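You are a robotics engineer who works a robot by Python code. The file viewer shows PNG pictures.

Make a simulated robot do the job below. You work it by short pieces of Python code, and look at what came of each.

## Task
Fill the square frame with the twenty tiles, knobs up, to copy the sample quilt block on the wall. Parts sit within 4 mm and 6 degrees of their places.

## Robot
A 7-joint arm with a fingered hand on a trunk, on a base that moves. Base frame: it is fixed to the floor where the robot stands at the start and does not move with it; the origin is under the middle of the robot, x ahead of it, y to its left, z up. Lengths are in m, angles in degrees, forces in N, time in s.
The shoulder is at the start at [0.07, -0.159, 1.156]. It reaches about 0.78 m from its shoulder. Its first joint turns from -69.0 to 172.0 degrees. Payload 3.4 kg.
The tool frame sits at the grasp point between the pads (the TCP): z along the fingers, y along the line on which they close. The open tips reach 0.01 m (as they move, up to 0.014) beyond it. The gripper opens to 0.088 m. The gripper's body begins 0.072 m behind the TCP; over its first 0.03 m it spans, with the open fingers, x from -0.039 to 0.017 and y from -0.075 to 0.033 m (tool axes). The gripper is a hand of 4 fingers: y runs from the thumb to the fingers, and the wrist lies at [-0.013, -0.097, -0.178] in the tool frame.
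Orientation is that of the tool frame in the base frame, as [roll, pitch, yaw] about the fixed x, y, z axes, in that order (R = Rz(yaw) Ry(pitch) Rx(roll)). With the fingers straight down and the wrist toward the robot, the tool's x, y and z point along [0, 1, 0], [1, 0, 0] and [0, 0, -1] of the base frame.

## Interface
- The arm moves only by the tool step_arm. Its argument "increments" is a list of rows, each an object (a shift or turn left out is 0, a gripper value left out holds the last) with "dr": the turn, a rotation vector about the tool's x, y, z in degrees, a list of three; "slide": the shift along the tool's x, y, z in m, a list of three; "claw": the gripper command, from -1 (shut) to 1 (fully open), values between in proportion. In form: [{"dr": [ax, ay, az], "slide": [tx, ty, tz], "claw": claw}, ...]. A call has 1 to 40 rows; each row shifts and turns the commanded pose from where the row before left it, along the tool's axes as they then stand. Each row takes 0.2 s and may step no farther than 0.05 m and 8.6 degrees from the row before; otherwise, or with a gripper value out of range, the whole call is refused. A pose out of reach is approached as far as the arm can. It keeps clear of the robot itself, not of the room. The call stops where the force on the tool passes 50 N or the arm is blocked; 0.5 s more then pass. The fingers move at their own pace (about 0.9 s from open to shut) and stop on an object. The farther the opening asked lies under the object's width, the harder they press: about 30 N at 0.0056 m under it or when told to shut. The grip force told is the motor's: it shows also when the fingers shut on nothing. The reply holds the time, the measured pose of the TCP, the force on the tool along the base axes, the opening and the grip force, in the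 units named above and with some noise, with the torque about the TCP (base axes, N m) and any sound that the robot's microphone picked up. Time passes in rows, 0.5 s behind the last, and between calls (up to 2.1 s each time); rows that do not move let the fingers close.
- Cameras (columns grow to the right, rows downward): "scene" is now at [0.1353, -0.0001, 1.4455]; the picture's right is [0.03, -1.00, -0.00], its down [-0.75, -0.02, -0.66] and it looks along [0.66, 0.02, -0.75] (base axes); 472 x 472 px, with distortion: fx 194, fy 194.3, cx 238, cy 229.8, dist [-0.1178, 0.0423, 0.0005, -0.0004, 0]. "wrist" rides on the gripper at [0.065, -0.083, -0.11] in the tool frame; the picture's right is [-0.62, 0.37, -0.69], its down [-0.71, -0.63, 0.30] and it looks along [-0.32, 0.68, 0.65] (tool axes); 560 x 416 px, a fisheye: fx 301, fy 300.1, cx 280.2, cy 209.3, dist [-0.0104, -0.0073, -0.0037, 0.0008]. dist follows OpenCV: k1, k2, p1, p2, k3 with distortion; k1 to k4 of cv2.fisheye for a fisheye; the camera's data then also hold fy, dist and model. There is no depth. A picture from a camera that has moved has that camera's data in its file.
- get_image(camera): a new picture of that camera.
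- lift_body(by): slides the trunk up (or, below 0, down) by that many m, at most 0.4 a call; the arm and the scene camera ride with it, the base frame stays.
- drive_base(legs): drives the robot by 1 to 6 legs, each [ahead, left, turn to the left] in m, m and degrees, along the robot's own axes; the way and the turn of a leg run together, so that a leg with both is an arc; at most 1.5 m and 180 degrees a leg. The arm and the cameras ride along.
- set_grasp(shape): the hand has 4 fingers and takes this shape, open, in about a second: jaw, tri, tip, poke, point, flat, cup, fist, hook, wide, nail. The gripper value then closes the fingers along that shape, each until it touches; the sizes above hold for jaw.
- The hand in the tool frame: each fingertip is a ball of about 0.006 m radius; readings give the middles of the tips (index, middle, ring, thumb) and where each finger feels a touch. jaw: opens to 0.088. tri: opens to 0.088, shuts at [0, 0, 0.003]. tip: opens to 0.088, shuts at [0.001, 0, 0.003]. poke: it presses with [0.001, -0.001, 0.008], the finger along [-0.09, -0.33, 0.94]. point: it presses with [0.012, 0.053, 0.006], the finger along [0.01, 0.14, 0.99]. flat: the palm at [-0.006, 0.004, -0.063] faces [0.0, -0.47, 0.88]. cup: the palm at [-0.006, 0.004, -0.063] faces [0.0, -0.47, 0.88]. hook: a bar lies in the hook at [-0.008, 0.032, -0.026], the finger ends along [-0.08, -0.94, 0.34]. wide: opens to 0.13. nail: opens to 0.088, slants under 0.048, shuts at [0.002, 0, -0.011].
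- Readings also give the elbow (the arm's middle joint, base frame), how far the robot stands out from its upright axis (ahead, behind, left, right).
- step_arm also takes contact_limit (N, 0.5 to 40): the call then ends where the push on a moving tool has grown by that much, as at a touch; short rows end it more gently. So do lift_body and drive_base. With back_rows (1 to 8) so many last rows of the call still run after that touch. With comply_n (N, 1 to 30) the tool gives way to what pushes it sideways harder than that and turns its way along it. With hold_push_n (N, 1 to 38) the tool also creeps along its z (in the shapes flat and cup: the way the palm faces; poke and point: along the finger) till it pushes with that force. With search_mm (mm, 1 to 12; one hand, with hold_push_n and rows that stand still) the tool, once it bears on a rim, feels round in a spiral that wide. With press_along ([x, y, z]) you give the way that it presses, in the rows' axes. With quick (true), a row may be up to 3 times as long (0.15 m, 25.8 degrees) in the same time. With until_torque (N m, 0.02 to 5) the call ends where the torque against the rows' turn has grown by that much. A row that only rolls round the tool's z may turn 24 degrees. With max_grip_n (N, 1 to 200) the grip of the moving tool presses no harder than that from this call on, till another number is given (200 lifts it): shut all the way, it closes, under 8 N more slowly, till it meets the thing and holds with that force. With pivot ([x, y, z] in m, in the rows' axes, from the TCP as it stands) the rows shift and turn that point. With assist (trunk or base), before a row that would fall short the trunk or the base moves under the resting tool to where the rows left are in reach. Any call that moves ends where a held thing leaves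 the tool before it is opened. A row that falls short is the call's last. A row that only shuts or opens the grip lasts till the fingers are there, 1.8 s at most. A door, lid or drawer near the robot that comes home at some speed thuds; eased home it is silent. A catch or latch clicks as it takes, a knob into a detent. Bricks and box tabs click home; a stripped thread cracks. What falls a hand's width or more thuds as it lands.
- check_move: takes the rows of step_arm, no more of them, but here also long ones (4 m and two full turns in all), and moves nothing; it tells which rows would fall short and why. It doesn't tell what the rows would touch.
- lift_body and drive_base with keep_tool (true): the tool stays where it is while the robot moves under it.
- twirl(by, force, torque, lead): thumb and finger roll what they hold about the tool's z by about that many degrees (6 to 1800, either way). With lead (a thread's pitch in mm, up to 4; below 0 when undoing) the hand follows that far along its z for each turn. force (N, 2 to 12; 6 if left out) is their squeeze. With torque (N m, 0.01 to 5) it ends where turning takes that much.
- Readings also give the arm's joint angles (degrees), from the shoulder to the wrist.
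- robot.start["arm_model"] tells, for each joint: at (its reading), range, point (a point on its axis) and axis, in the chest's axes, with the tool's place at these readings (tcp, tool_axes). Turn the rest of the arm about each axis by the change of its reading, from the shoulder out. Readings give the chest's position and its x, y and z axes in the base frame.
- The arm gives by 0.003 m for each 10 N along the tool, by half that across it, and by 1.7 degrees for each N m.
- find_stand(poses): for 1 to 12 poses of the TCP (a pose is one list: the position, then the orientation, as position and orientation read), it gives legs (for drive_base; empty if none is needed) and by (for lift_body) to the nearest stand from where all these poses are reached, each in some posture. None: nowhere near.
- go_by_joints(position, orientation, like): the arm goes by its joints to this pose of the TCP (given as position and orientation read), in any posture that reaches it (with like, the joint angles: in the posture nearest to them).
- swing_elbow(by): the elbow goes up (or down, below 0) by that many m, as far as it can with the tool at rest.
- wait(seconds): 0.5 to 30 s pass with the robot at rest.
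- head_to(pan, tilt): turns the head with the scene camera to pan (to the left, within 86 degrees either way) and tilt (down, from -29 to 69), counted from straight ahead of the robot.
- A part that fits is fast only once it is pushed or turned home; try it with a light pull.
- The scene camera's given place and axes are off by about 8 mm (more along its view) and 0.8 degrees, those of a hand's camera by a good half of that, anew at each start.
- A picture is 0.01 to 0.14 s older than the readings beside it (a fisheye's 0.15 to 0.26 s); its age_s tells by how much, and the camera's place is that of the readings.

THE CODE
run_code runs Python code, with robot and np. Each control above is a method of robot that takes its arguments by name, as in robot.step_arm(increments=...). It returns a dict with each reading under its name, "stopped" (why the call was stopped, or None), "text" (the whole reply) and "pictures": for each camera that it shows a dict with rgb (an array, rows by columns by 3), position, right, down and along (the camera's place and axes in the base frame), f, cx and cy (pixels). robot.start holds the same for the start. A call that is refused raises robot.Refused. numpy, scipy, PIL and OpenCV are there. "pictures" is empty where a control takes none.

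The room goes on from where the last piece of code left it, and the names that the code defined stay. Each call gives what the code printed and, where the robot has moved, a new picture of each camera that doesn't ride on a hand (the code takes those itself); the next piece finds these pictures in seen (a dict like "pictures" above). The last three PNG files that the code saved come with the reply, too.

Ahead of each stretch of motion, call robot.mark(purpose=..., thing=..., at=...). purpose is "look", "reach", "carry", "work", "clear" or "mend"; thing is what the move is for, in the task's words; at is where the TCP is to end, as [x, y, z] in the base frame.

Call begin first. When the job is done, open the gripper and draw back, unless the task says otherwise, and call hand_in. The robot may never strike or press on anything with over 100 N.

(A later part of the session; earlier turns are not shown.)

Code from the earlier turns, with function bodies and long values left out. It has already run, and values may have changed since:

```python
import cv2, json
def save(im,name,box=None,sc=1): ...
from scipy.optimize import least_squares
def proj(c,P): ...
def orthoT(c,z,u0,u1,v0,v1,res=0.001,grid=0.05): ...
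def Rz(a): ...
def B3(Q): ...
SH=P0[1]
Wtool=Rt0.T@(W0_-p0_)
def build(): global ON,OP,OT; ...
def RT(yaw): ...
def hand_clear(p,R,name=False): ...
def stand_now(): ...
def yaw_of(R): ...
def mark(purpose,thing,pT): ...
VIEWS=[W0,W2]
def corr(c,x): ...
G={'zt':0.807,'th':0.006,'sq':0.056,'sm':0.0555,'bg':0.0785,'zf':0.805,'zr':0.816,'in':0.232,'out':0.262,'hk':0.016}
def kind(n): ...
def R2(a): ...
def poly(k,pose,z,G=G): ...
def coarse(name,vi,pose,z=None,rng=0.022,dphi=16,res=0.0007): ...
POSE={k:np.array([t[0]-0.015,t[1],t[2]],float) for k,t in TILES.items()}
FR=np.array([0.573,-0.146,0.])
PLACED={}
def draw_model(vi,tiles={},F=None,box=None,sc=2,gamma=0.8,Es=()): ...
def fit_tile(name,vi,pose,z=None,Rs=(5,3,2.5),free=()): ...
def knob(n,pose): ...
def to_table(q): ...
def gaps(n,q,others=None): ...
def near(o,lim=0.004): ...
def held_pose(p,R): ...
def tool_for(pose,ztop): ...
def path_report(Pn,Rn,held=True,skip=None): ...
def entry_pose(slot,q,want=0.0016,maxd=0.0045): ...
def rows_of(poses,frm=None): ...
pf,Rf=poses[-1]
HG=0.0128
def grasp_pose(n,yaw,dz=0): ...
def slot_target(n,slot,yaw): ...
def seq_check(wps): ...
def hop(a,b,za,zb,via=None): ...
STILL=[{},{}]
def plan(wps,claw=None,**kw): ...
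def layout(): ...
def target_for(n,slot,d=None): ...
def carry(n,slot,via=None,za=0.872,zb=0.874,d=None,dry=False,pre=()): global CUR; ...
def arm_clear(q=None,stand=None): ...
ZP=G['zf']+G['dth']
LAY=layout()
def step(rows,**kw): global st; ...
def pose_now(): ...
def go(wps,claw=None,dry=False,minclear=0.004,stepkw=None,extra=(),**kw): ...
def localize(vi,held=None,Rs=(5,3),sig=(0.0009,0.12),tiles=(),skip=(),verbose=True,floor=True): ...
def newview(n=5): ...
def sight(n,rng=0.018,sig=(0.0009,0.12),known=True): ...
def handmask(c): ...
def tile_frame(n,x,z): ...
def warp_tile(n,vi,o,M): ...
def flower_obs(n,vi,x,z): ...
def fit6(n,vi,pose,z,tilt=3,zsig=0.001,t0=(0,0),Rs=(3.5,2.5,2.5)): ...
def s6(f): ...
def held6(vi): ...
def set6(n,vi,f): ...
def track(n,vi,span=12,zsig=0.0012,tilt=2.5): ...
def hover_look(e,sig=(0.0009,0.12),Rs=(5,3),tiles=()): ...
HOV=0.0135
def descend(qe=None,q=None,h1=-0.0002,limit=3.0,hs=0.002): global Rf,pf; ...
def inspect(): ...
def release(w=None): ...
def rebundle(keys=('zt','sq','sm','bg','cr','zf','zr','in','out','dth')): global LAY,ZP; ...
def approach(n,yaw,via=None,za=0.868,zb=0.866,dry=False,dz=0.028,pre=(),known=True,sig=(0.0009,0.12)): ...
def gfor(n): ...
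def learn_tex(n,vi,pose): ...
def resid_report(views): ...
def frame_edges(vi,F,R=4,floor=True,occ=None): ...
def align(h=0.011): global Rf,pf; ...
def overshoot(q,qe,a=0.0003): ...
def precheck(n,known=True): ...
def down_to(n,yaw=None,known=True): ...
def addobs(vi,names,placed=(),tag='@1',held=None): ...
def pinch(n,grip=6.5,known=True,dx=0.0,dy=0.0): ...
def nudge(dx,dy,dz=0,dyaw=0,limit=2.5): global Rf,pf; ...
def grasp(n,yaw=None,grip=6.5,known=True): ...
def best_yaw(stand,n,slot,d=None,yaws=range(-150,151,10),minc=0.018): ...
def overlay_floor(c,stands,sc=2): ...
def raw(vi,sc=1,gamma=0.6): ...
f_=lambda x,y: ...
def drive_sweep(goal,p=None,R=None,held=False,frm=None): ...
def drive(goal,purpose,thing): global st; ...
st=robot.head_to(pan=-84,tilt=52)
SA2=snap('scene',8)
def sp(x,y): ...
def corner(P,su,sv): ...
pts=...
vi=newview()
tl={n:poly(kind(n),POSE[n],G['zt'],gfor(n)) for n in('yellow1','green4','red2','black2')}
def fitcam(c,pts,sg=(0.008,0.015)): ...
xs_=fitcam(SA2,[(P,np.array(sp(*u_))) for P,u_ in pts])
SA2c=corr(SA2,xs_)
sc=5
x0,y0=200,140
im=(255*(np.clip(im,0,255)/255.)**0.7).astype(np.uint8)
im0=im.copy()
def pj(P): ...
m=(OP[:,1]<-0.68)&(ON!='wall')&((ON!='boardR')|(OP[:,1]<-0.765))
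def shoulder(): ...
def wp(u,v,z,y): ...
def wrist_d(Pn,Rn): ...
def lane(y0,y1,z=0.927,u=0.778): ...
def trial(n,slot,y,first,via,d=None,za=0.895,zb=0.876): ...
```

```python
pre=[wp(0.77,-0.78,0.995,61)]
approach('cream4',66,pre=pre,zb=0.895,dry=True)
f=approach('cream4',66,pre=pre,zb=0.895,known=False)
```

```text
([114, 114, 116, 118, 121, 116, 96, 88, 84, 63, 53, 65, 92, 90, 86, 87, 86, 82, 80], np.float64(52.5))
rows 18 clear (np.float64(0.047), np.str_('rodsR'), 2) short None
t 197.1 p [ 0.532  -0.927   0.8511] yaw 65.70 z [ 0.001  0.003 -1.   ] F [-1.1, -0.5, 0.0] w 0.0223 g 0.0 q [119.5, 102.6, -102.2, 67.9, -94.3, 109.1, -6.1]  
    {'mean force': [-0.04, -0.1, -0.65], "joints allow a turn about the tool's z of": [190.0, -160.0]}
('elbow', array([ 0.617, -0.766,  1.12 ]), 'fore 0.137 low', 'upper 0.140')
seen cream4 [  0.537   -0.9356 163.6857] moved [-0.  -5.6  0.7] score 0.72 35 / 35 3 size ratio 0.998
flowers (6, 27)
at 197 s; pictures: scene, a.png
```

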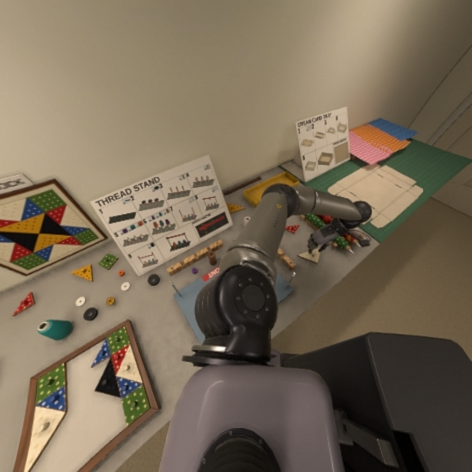

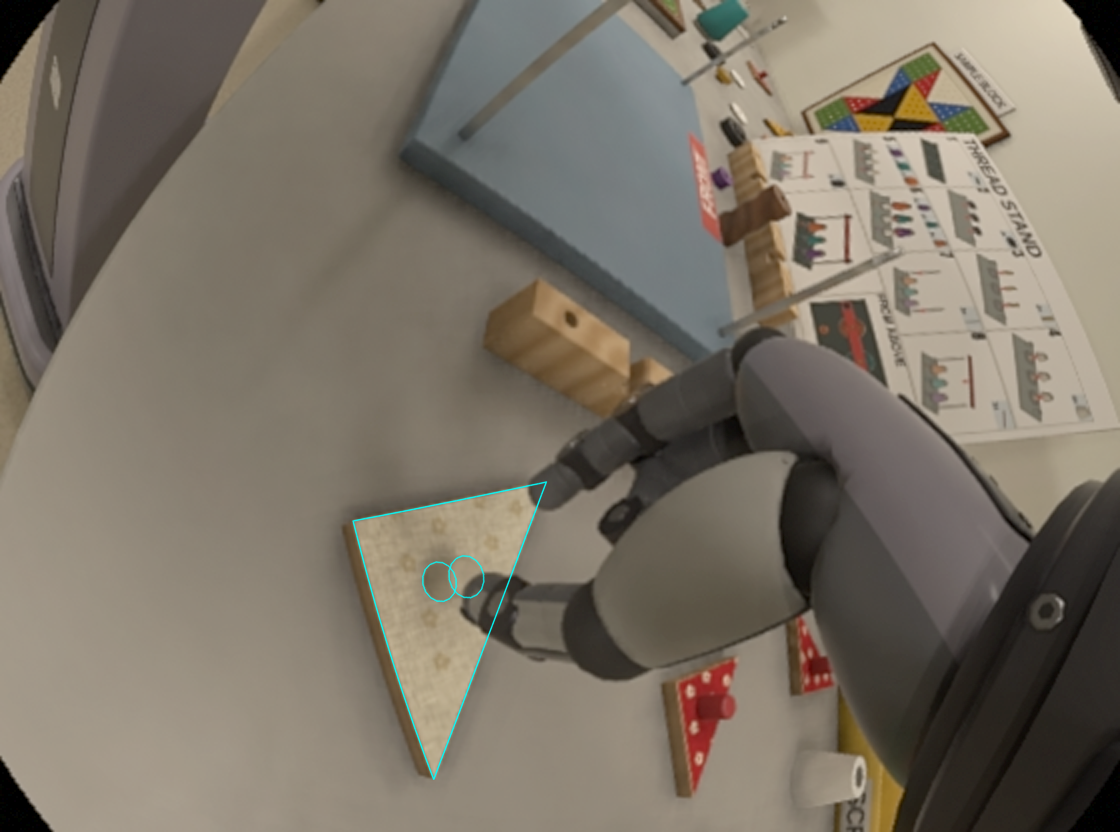

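```python
vi=len(VIEWS)-1;p,sc=coarse('red4',vi,POSE['red4'],rng=0.012);f4=fit_tile('red4',vi,p,Rs=(4,3,2.5));print('red4',f4['pose'],sc,f4['inl'],f4['n'],f4['sides'])
if f4['inl']>=8: POSE['red4']=f4['pose']
ok=grasp('cream4',known=False);print(ok,arm_clear())
if ok: y=yaw_of(pose_now()[1]);carry('cream4','cream_T',via=lane(y,y+13),za=0.895,zb=0.876,dry=True)
```

```text
red4 [  0.6749  -0.9625 153.1535] 0.7181544 9 9 2
t 198.6 p [ 0.533  -0.9344  0.8221] yaw 65.80 z [-0.005 -0.002 -1.   ] F [-0.4, -0.5, 0.5] w 0.0223 g 0.1 q [121.4, 106.2, -100.5, 61.9, -94.0, 105.3, -3.2]  
    {'mean force': [0.12, -0.53, -0.53], "joints allow a turn about the tool's z of": [190.0, -170.0]}
pre-pinch knob in tool [-0.2 -1.4  2. ] by the earlier fit [-1.1 -0.7  2.9] dz 0.9 tilt [-0. -0.] sd [0.1 0.  0. ] edges 34/35 flowers 8 rms 0.18
t 200.4 p [ 0.5312 -0.9337  0.8213] yaw 65.80 z [-0.005 -0.002 -1.   ] F [-0.1, 0.4, 0.3] w 0.0041 g 6.5 q [121.5, 106.2, -100.4, 62.0, -94.1, 105.1, -3.3]  
    {'mean force': [0.22, 0.11, 0.17], 'touch': [[0.0015, 0.0052, 0.0048], None, None, [0.0009, -0.0067, 0.003]], "joints allow a turn about the tool's z of": [190.0, -170.0]}
tile moved [-2.2 -0.4 -1.5] knob in tool [ 0.1 -1.8  0.3] dz 2.2 tilt [-0.4 -0.2] sd [0.1 0.2 0.2] edges 32/33 flowers 12 rms 0.17 tips [[1.6, 7.6, 4.0], [0.0, -11.1, 2.4]]
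True ('elbow', array([ 0.604, -0.772,  1.108]), 'fore 0.107 low', 'upper 0.134')
target [  0.0954  -0.0003 179.9778] {'wT': 0.49, 'green_TR': 2.28, 'blue_T': -0.18, 'green_TL': 2.54} entry [-0.4  1.6  0. ] {'wT': 0.9, 'green_TR': 3.85, 'blue_T': 0.64, 'green_TL': 0.98}
([55, 49, 37, 42, 58, 64, 64, 65, 69, 60, 60, 56, 56, 64, 68, 48, 43, 51, 66, 62, 54, 65, 66, 76, 68, 55, 39, 32, 24, 16, 11], np.float64(6.9))
rows 30 clear (np.float64(0.05), np.str_('low'), 13) short None
at 200 s; pictures: scene, b.png
```

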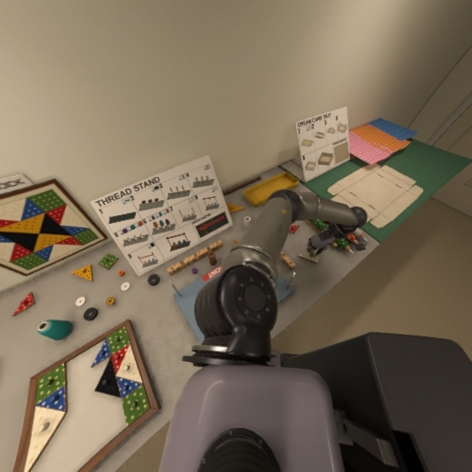

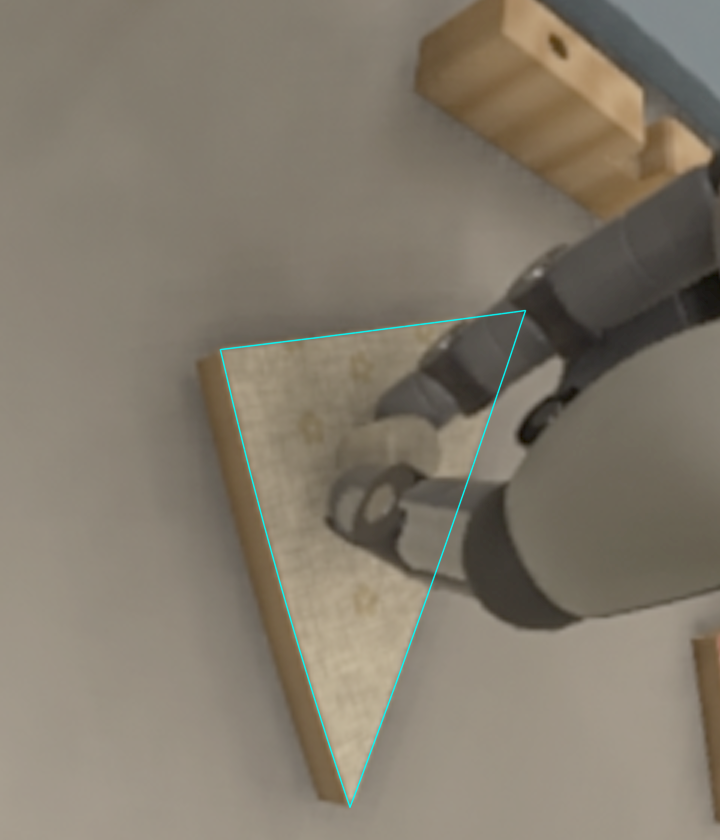

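```python
ids=[60,61,66,67,73,74,52,54,len(VIEWS)-1]
ims=[]
for v in ids:
    im=draw_model(v,{},None,(225,240,295,305),7,0.55);im=np.ascontiguousarray(im)
    for x in range(0,490,70): cv2.line(im,(x,0),(x,455),(255,255,0),1)
    cv2.putText(im,str(v),(5,25),0,0.8,(255,0,0),2);ims.append(im)
save(np.vstack([np.hstack(ims[k:k+3]) for k in(0,3,6)]),'a.png')
```

```text
at 200 s; pictures: a.png
```

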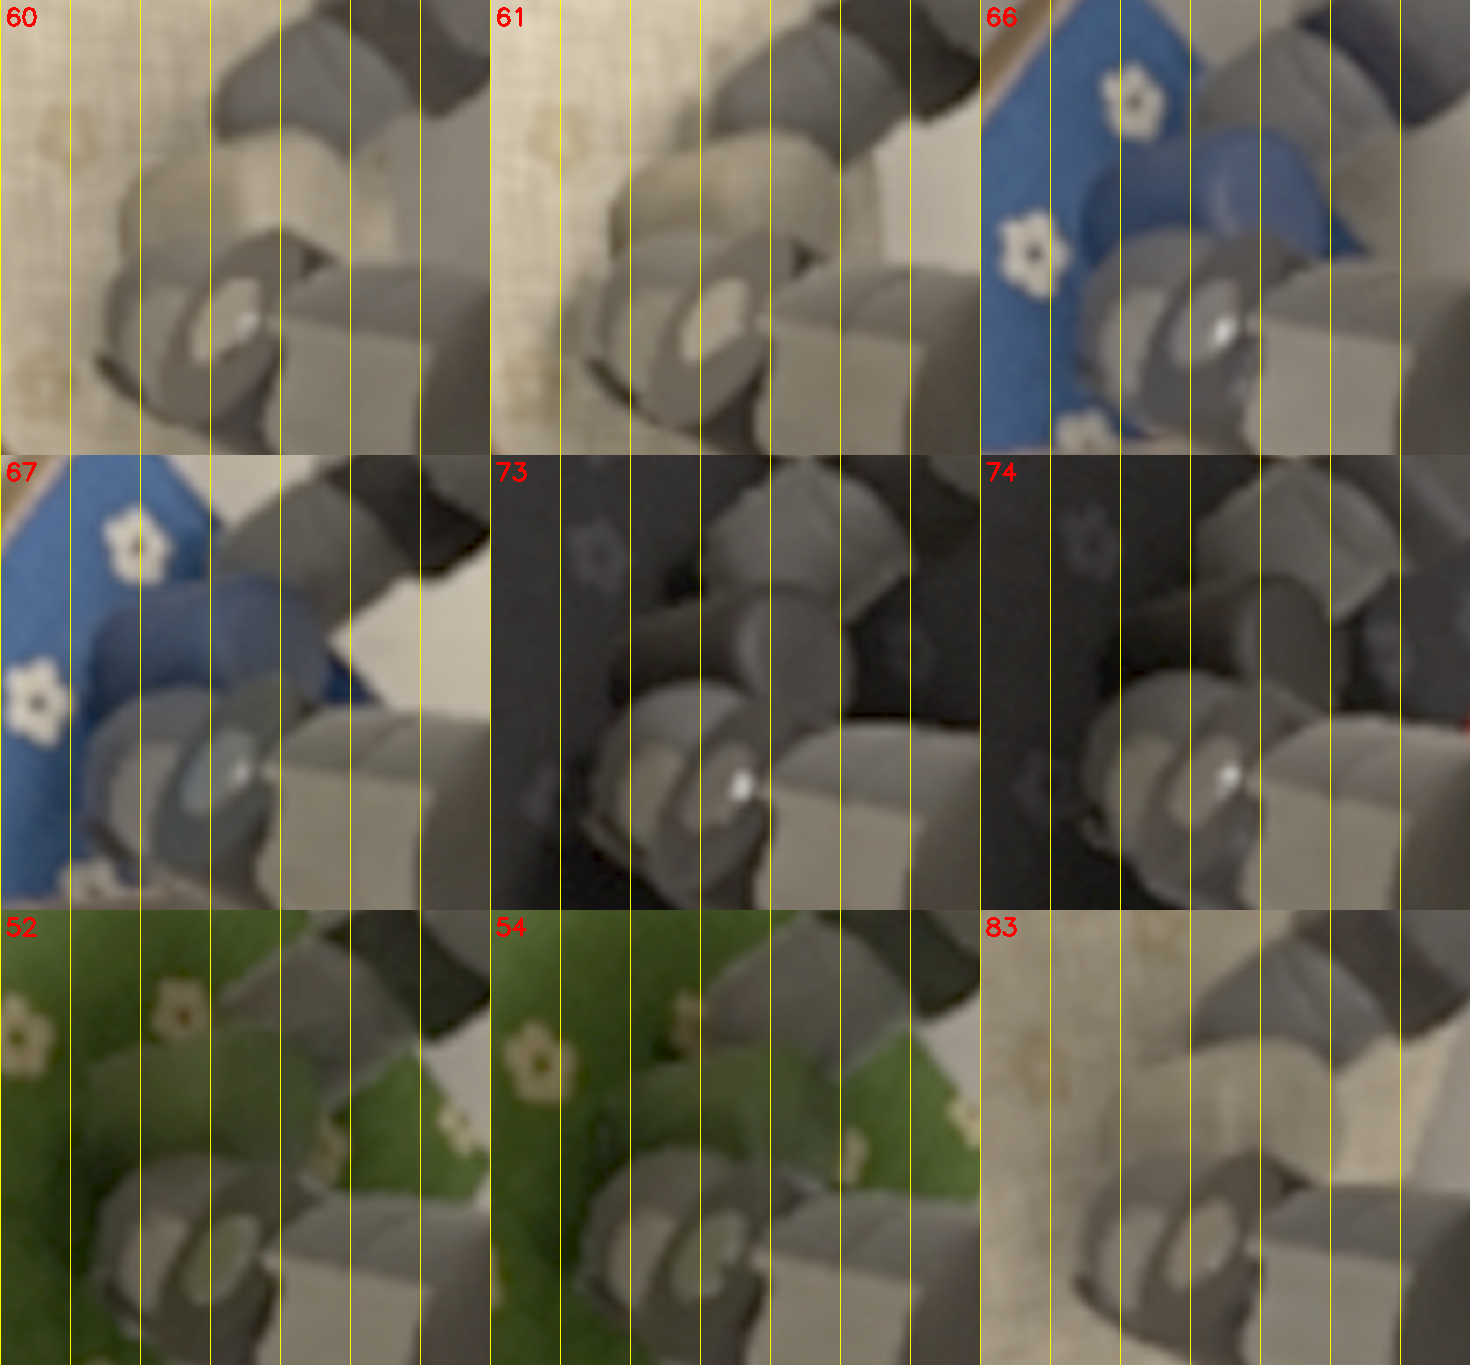

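```python
y=yaw_of(pose_now()[1])
_hl=hover_look
def carry(n,slot,via=None,za=0.872,zb=0.874,d=None,dry=False,pre=(),sig=(0.0009,0.12),Rs=(5,3),vmax=0.04):
    global CUR
    q=target_for(n,slot,d);qe=entry_pose(slot,q);e=tool_for(to_table(qe),ZP+HOV);CUR={'n':n,'slot':slot,'q':q,'qe':qe,'d':d}
    w=list(pre)+hop(pre[-1] if pre else pose_now(),e,za,zb,via)[1 if pre else 0:];rows,Pn,Rn=plan(w,wmax=8.3,vmax=vmax);rep=path_report(Pn,Rn,True)
    print('target',q,near(gaps(slot,q)),'entry',((qe-q)*1000).round(1),near(gaps(slot,qe)))
    if dry or min(rep[0][3:-3]+[99])<8: print(rep,'wrist',wrist_d(Pn,Rn).min().round(3));go(w,dry=True,wmax=8.3,vmax=vmax);assert dry,'too near';return
    mark('carry',n[:-1]+' tile',tool_for(to_table(q),ZP)[0]);go(w,wmax=8.3,vmax=vmax,extra=STILL)
    if st['stopped'] or len([t for t in st.get('touch',[]) if t is not None])<2: print('TROUBLE');return
    return hover_look(e,sig=sig,Rs=Rs)
HOV0=HOV;HOV=0.015
f=carry('cream4','cream_T',via=lane(y,y+13),za=0.895,zb=0.878,sig=((.002,.002,.0015),(.15,.15,.3)),Rs=(7,5,3));print(arm_clear())
```

```text
target [  0.0954  -0.0003 179.9778] {'wT': 0.49, 'green_TR': 2.28, 'blue_T': -0.18, 'green_TL': 2.54} entry [-0.4  1.6  0. ] {'wT': 0.9, 'green_TR': 3.85, 'blue_T': 0.64, 'green_TL': 0.98}
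t 208.0 p [ 0.6648 -0.1459  0.8455] yaw 83.10 z [-0.008  0.005 -1.   ] F [-0.6, -0.6, -0.9] w 0.0048 g 2.8 q [126.7, -10.2, 0.0, 110.6, -47.8, 28.0, 27.3]  
    {'mean force': [0.04, 0.17, -0.26], 'touch': [[0.0008, 0.0039, 0.0037], None, None, [-0.0006, -0.0068, 0.003]], "joints allow a turn about the tool's z of": [10.0, -160.0]}
view 84 vs prior [-1.3  0.1 -0.3] [ 0.1  -0.05 -0.02] nF [6, 0, 19] nT 189 mad 0.15
in hand: shift [ 0.5 -0.3  2. ] tilt change [-1.3  2.9] dz 0.5 tilt [-1.2  2.8] sd [0.2 0.3 0.3] edges 24/26 flowers 7 rms 0.37 height 14.7
refit {'red_R': ([0.5, -0.9, -0.4], 24, 24), 'green_TR': ([-0.2, -0.4, -0.6], 17, 17), 'cream_R': ([0.7, -0.0, -0.1], 14, 14), 'blue_T': ([0.1, -0.3, 0.0], 26, 26), 'green_TL': ([-0.3, -0.0, -0.0], 20, 20), 'cream_L': ([-0.1, -0.0, 0.1], 33, 34), 'blue_L': ([-0.4, 0.1, 0.1], 21, 21), 'black_R': ([0.0, 0.2, -0.1], 38, 38)}
target [  0.0954  -0.0003 179.9698] {'wT': 0.49, 'green_TR': 2.93, 'blue_T': -0.03, 'green_TL': 2.52} entry [-0.5  1.5  0. ] {'wT': 0.95, 'blue_T': 0.71, 'green_TL': 1.02}
('elbow', array([ 0.583, -0.316,  1.298]), 'fore 0.180 teal', 'upper 0.175')
at 208 s; pictures: scene, a.png
```

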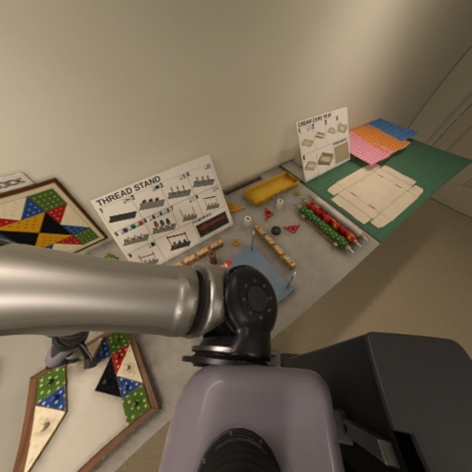

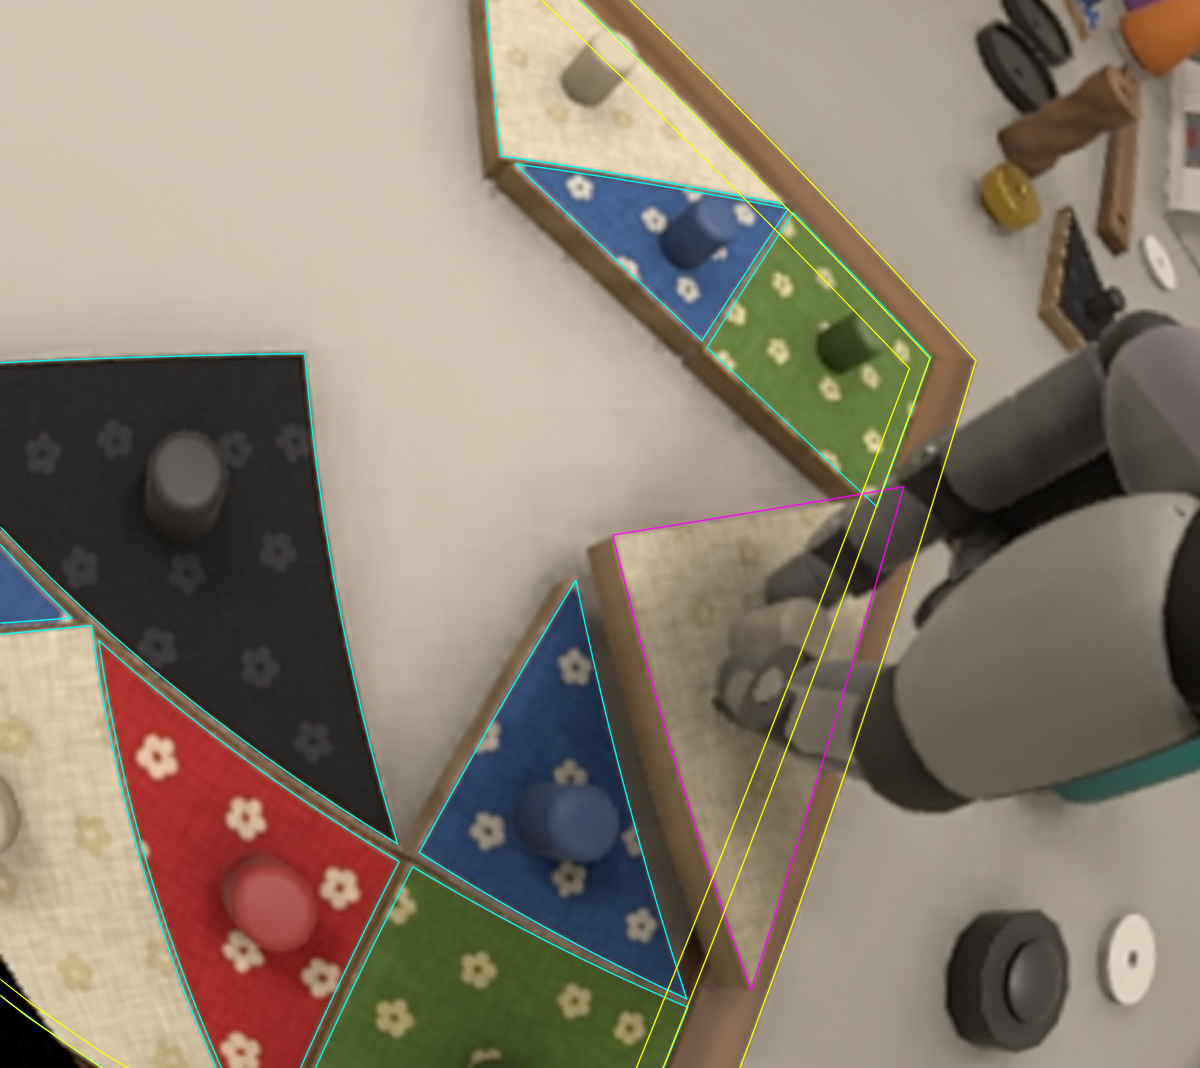

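```python
f=align(0.0115)
vi=len(VIEWS)-1;bx=(180,180,340,400)
ov={s:poly(kind(s),to_table(PLACED[s]),ZP,gfor(s)) for s in('blue_T','green_TL','green_TR')};ov['*']=f['P']
save(np.hstack([draw_model(vi,ov,FR,bx,5,0.6),draw_model(vi,{},None,bx,5,0.6)]),'b.png')
```

```text
t 209.2 p [ 0.6654 -0.1444  0.842 ] yaw 81.25 z [ 0.042  0.018 -0.999] F [0.1, 0.5, 0.1] w 0.0048 g 2.8 q [126.0, -11.8, 0.4, 111.8, -36.5, 29.4, 18.1]  
    {'mean force': [-0.15, 0.09, -0.68], 'touch': [[0.0016, 0.0039, 0.0046], None, None, [-0.0008, -0.0067, 0.0022]], "joints allow a turn about the tool's z of": [10.0, -160.0]}
view 85 vs prior [-0.  -1.3 -0.4] [ 0.   -0.    0.04] nF [2, 0, 21] nT 192 mad 0.05
in hand: shift [-0.1 -0.1 -0. ] tilt change [ 0.  -0.1] dz 0.1 tilt [-0.2 -0.1] sd [0.2 0.3 0.2] edges 27/28 flowers 8 rms 0.34 height 10.9
refit {'red_R': ([-0.0, -0.0, -0.1], 24, 24), 'green_TR': ([0.0, 0.0, -0.0], 17, 17), 'cream_R': ([-0.0, -0.0, 0.0], 13, 13), 'blue_T': ([0.0, 0.0, -0.0], 23, 23), 'green_TL': ([-0.0, 0.0, 0.1], 23, 23), 'cream_L': ([0.0, -0.0, 0.1], 34, 34), 'blue_L': ([0.0, -0.0, 0.0], 21, 21), 'black_R': ([-0.0, 0.0, -0.0], 36, 36)}
target [  0.0954  -0.0003 179.9783] {'wT': 0.49, 'green_TR': 2.91, 'blue_T': -0.06, 'green_TL': 2.59} entry [-0.5  1.6  0. ] {'wT': 0.96, 'blue_T': 0.72, 'green_TL': 1.02}
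vs entry [-0.16 -1.44  0.16] corner heights [10.8 11.1 10.8] {'wT': 1.0, 'green_TR': 3.1, 'blue_T': -0.47, 'green_TL': 2.4}
at 209 s; pictures: scene, a.png, b.png
```

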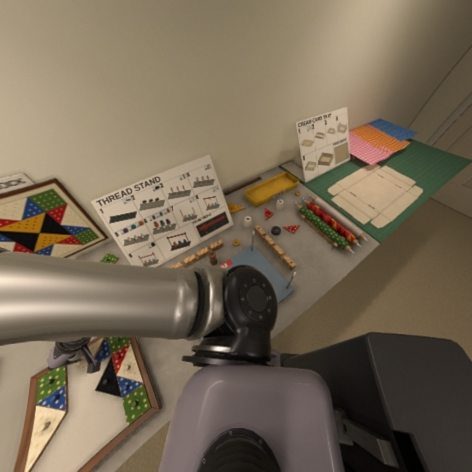

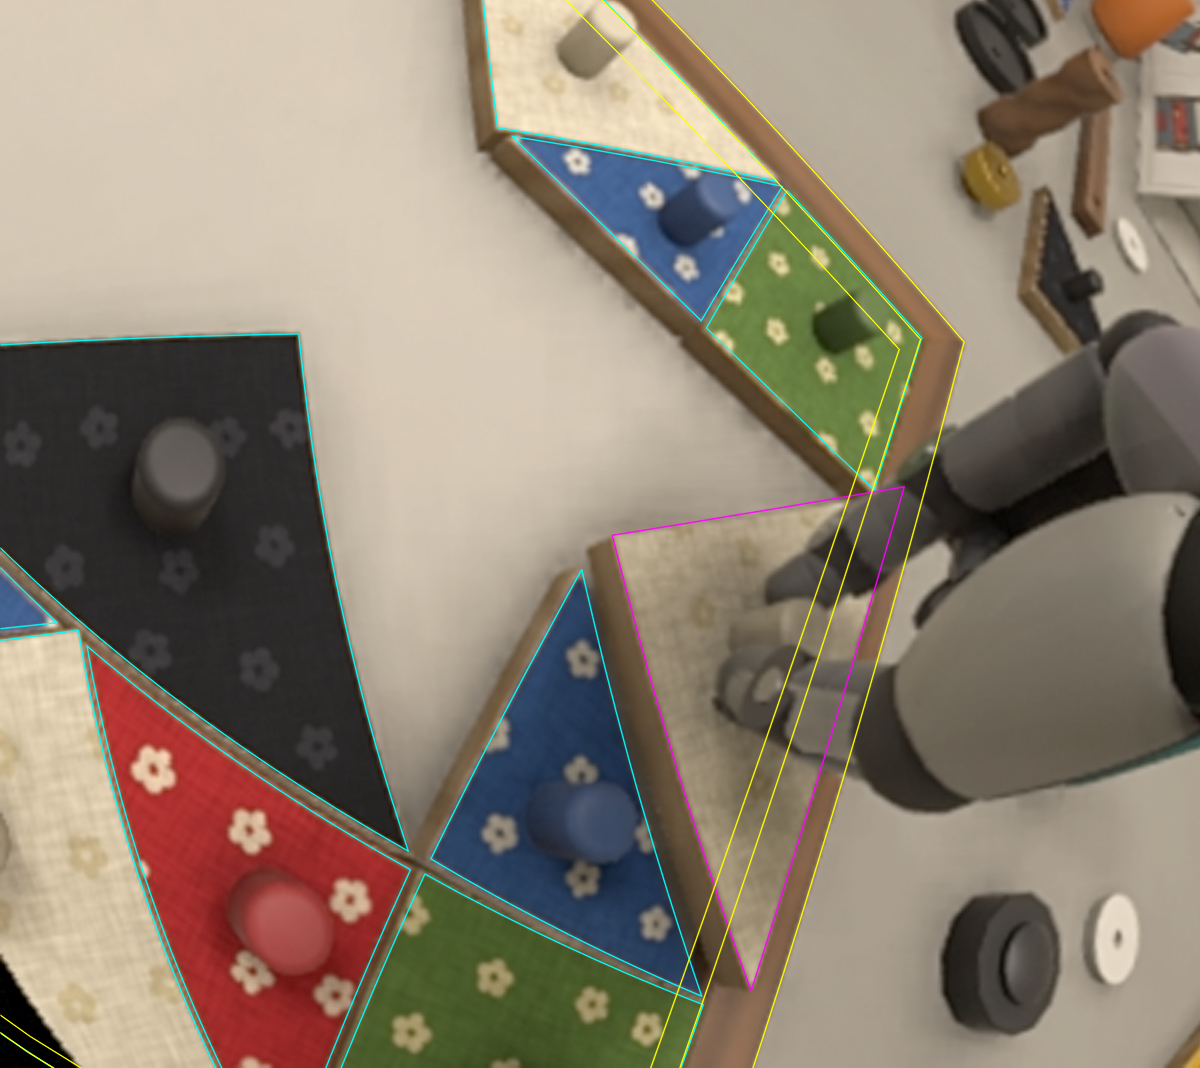

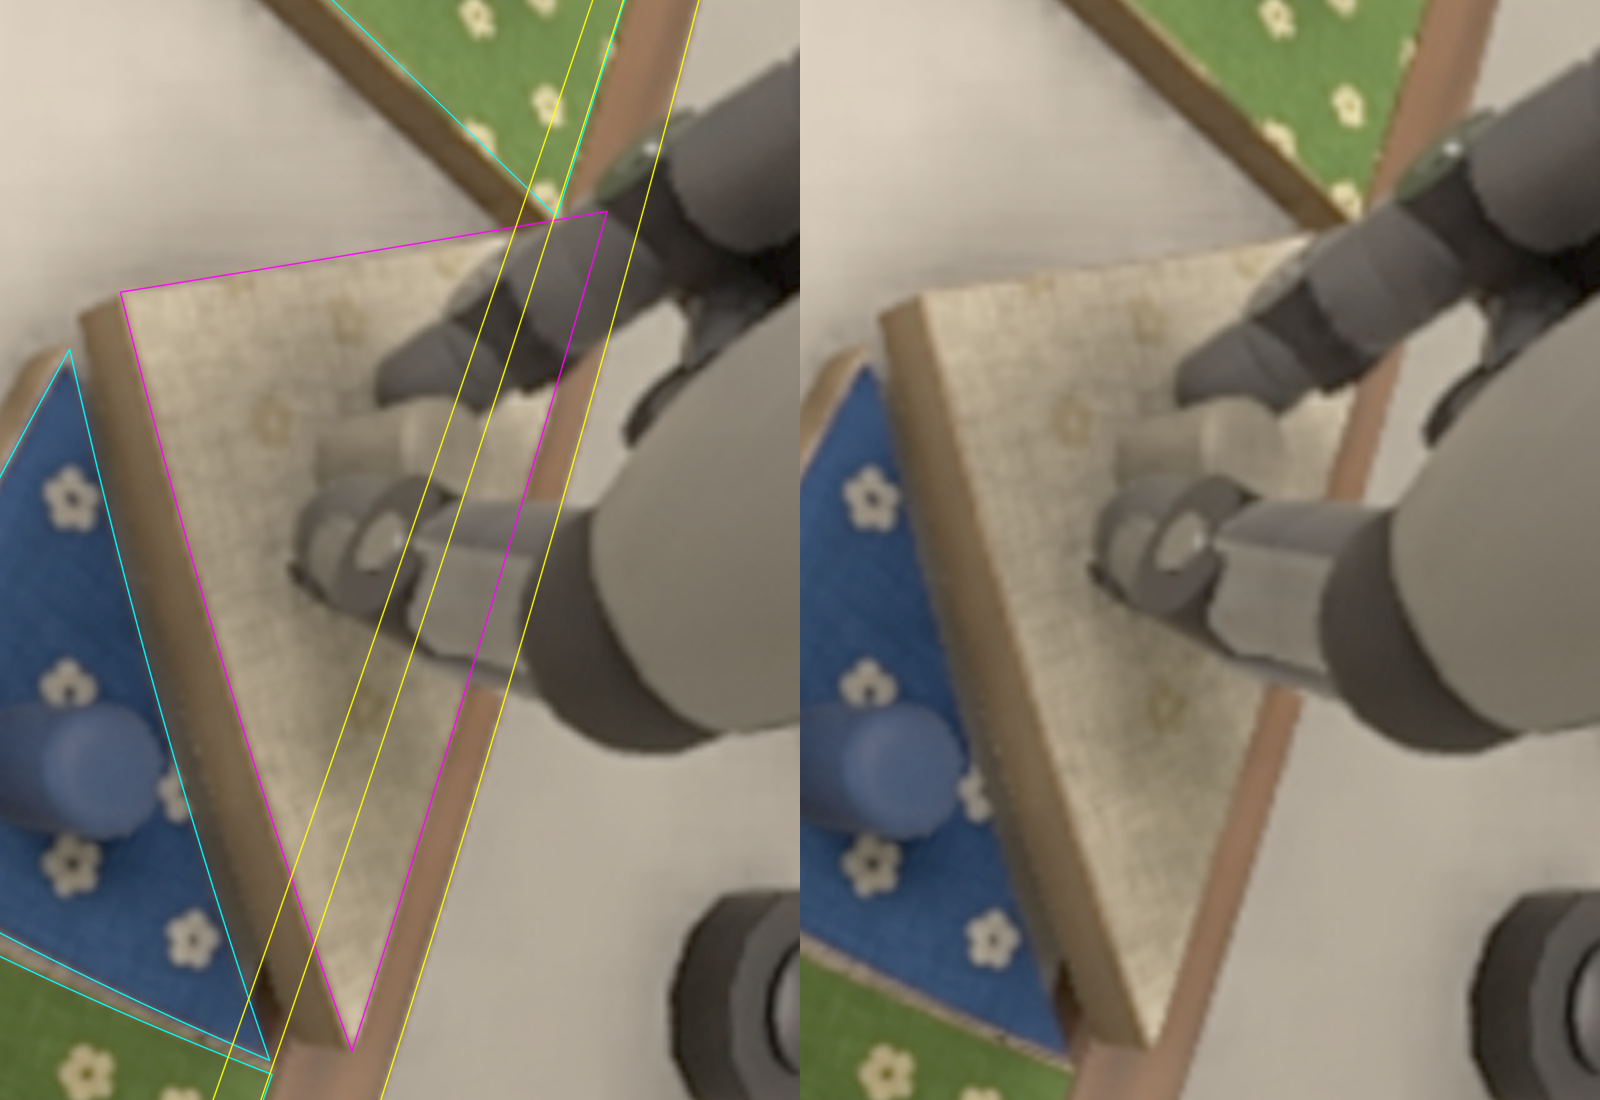

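```python
def lower_to(q,hs,limit=2.0,first_still=True):
    global pf,Rf
    p0,R0_=pose_now();h=held_pose(p0,R0_)[1]-ZP;T=to_table(q)
    poses=[tool_for(T,ZP+h)]*(2 if first_still else 1)+[tool_for(T,ZP+b) for b in hs];rows=rows_of(poses)
    e=robot.check_move(increments=rows).get('would fall short');assert e is None,e
    pf,Rf=poses[-1];step(rows+STILL,contact_limit=limit);return inspect()
f=lower_to(CUR['qe']+[-0.0002,0,0],[0.0095,0.0075,0.0055])
```

```text
t 211.0 p [ 0.6649 -0.143   0.8372] yaw 81.25 z [ 0.042  0.018 -0.999] F [0.5, -0.5, 0.1] w 0.0048 g 2.8 q [125.2, -9.8, 1.8, 111.3, -34.5, 28.3, 14.3]  
    {'mean force': [-0.18, -0.21, -0.11], 'touch': [[0.0013, 0.0043, 0.0041], None, None, [-0.0002, -0.0076, 0.0023]], "joints allow a turn about the tool's z of": [10.0, -20.0]}
view 86 vs prior [-1.2  0.1 -0.1] [-0.   -0.1   0.03] nF [1, 0, 18] nT 175 mad 0.06
in hand: shift [-0.3 -0.3  0.3] tilt change [ 1.9 -1.8] dz 0.4 tilt [ 1.7 -1.9] sd [0.2 0.3 0.3] edges 27/28 flowers 7 rms 0.43 height 6.0
tool err [-1.3  0.2 -0.1] corner heights [4.7 4.9 8.3] ERR [-1.96  1.65  0.47] {'wT': 2.03, 'blue_T': -0.46, 'green_TL': 0.78}
at 211 s; pictures: scene, b.png
```

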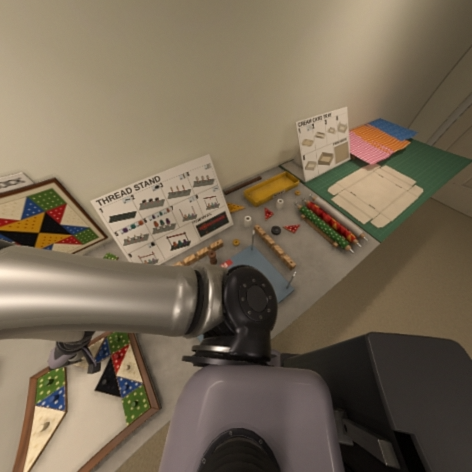

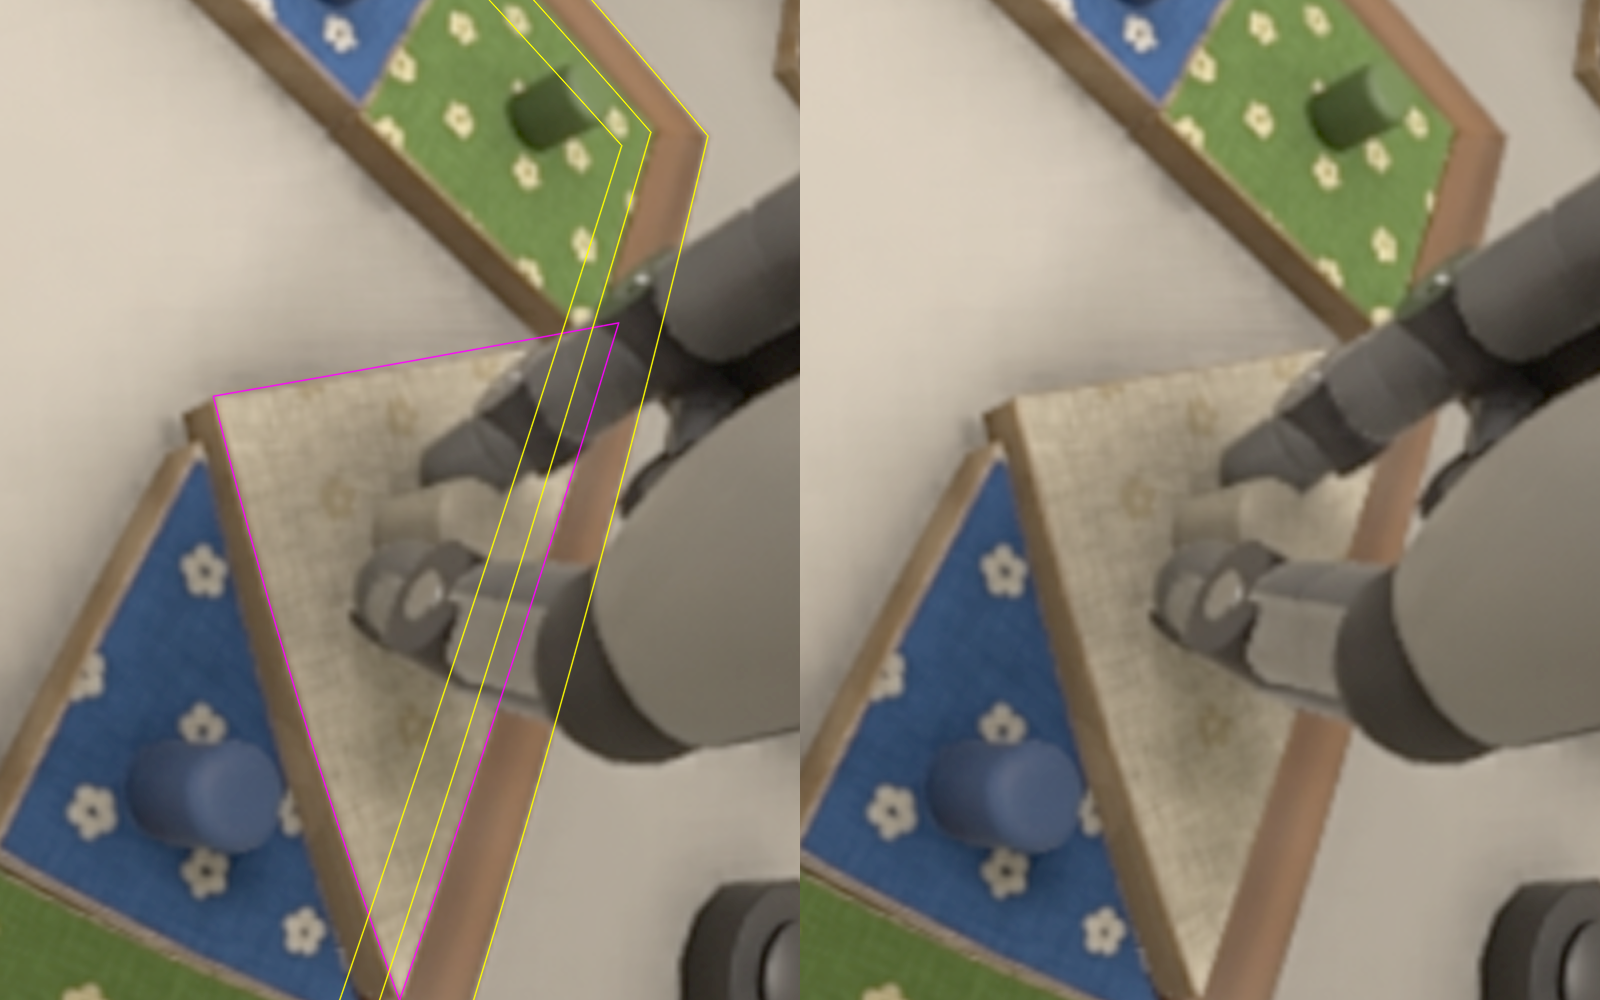

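```python
def slide_seq(ds,limit=2.5,dyaw=0):
    global pf,Rf
    p0,R0_=pose_now();poses=[(p0+np.r_[R2(FR[2])@np.array(d[:2]),d[2]]/1000,Rz(dyaw*min(1,(i+1)/2))@R0_) for i,d in enumerate(ds)]
    rows=rows_of(poses);e=robot.check_move(increments=rows).get('would fall short');assert e is None,e
    pf,Rf=poses[-1];step(rows+STILL,contact_limit=limit);return inspect()
f=slide_seq([(0.6,-0.8,0),(1.2,-1.5,0),(1.2,-1.5,-1.5),(1.2,-1.5,-3.2)])
```

```text
t 212.7 p [ 0.6664 -0.1432  0.8356] yaw 80.97 z [ 0.044  0.023 -0.999] F [-1.7, -0.8, -0.2] w 0.0053 g 2.6 q [124.5, -9.9, 1.3, 111.1, -33.8, 29.2, 13.9]  
    {'mean force': [-1.48, -0.25, 0.18], 'touch': [[0.0008, 0.0042, 0.0041], None, None, [0.0017, -0.008, 0.0036]], "joints allow a turn about the tool's z of": [10.0, -20.0]}
view 87 vs prior [0.7 0.8 0.4] [ 0.28 -0.12 -0.3 ] nF [0, 0, 18] nT 176 mad 0.07
in hand: shift [-0.7  0.1  1.2] tilt change [-0.6  4.9] dz 0.1 tilt [1.6 2.7] sd [0.2 0.3 0.2] edges 28/30 flowers 8 rms 0.43 height 3.1
tool err [0.8 1.  0.5] corner heights [4.8 0.7 3.8] ERR [-1.36  1.18  1.22] {'wT': 0.71, 'blue_T': -0.67, 'green_TL': 1.02}
at 213 s; pictures: scene, b.png
```

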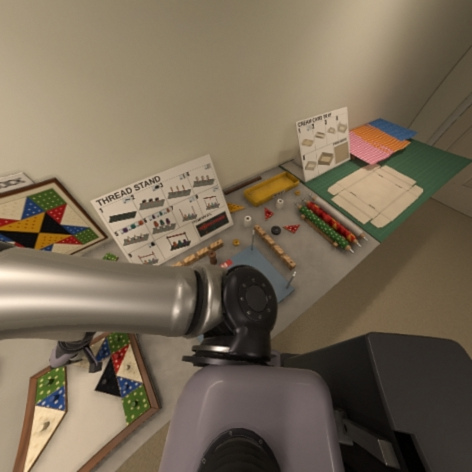

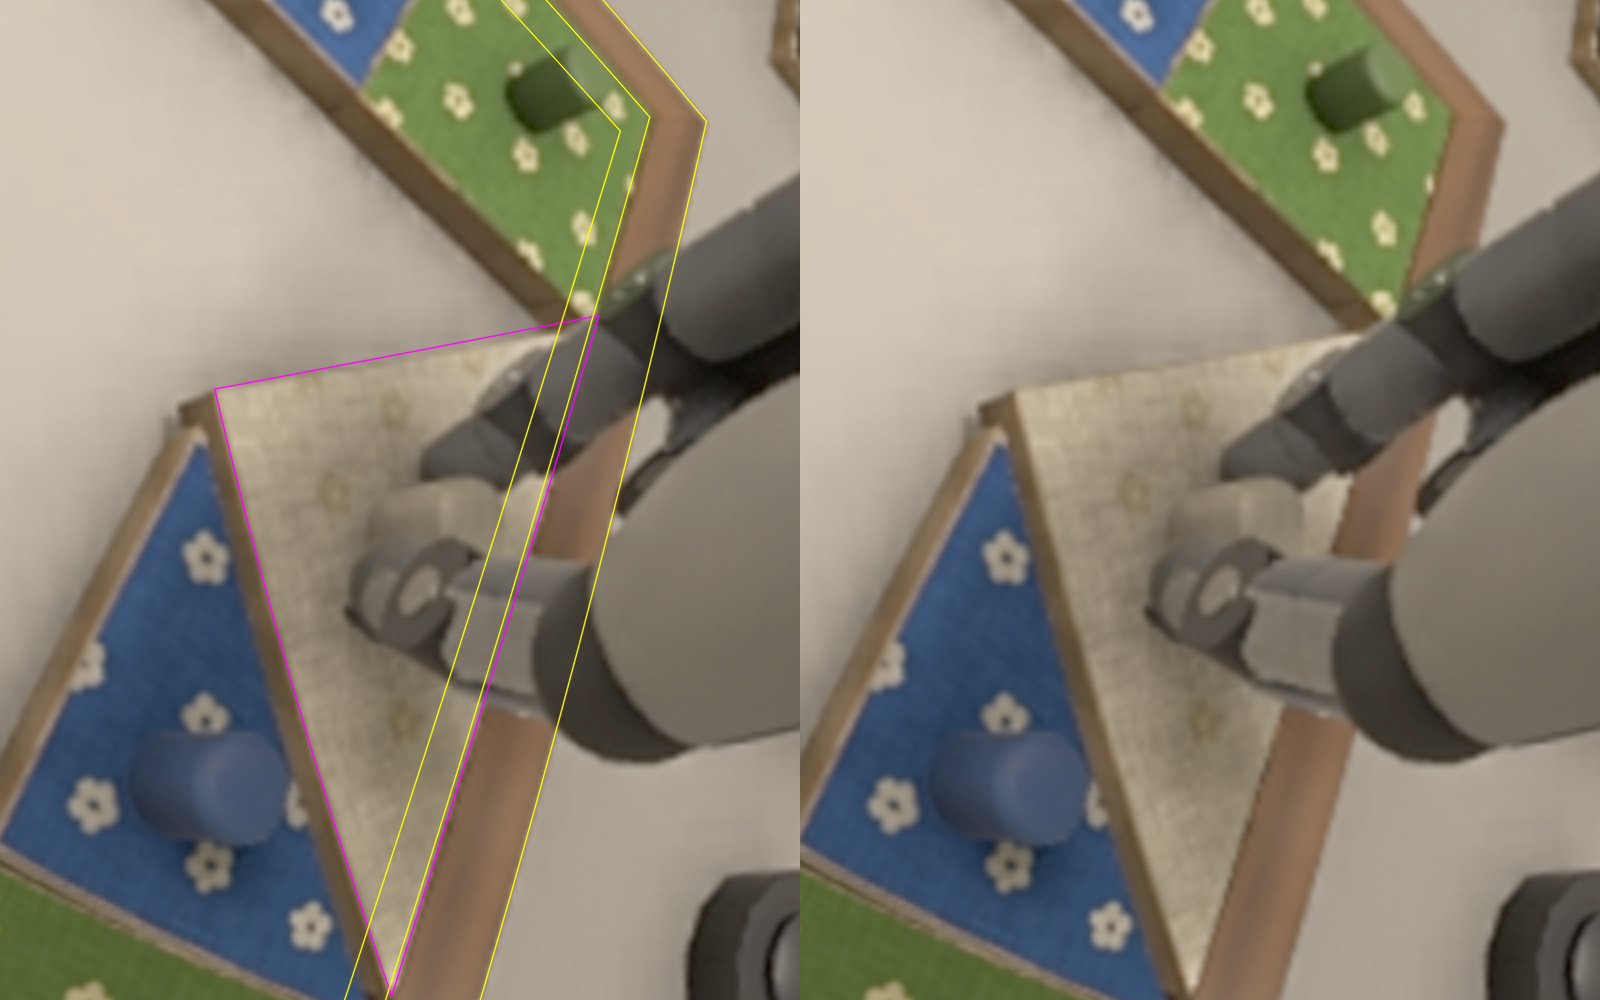

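```python
f=slide_seq([(-0.3,-0.8,-0.5),(-0.3,-1.6,-1.2),(-0.3,-1.6,-2.2),(-0.3,-1.6,-3.0)],dyaw=-1.2)
```

```text
t 214.1 p [ 0.6657 -0.1441  0.8336] yaw 79.97 z [ 0.044  0.026 -0.999] F [-1.8, 0.8, 0.8] w 0.0035 g 6.9 q [124.6, -10.5, 1.2, 111.5, -32.4, 29.5, 14.0] STOP stopped in row 4: the force on the tool changed by as much as was asked; the commanded pose now lies on the row's line, as far along as the tool got
    {'touch': [[0.0003, 0.0047, 0.0031], None, None, [0.0001, -0.0073, 0.0035]], "joints allow a turn about the tool's z of": [10.0, -20.0], 'stopped in row 4': "the force on the tool changed by as much as was asked; the commanded pose now lies on the row's line, as far along as the tool got"}
view 88 vs prior [ 0.2 -0.4  0. ] [ 0.07 -0.04 -0.11] nF [0, 0, 18] nT 175 mad 0.06
in hand: shift [-0.2  0.2  1.2] tilt change [ 0.2 -1.2] dz 0.2 tilt [1.8 1.6] sd [0.2 0.3 0.3] edges 28/30 flowers 6 rms 0.46 height 2.6
tool err [0.2 0.8 2.3] corner heights [3.6 0.4 3.8] ERR [-1.53  0.52  1.5 ] {'wT': 0.61, 'green_TR': 3.94, 'blue_T': -1.38, 'green_TL': 1.6}
at 214 s; pictures: scene, b.png
```

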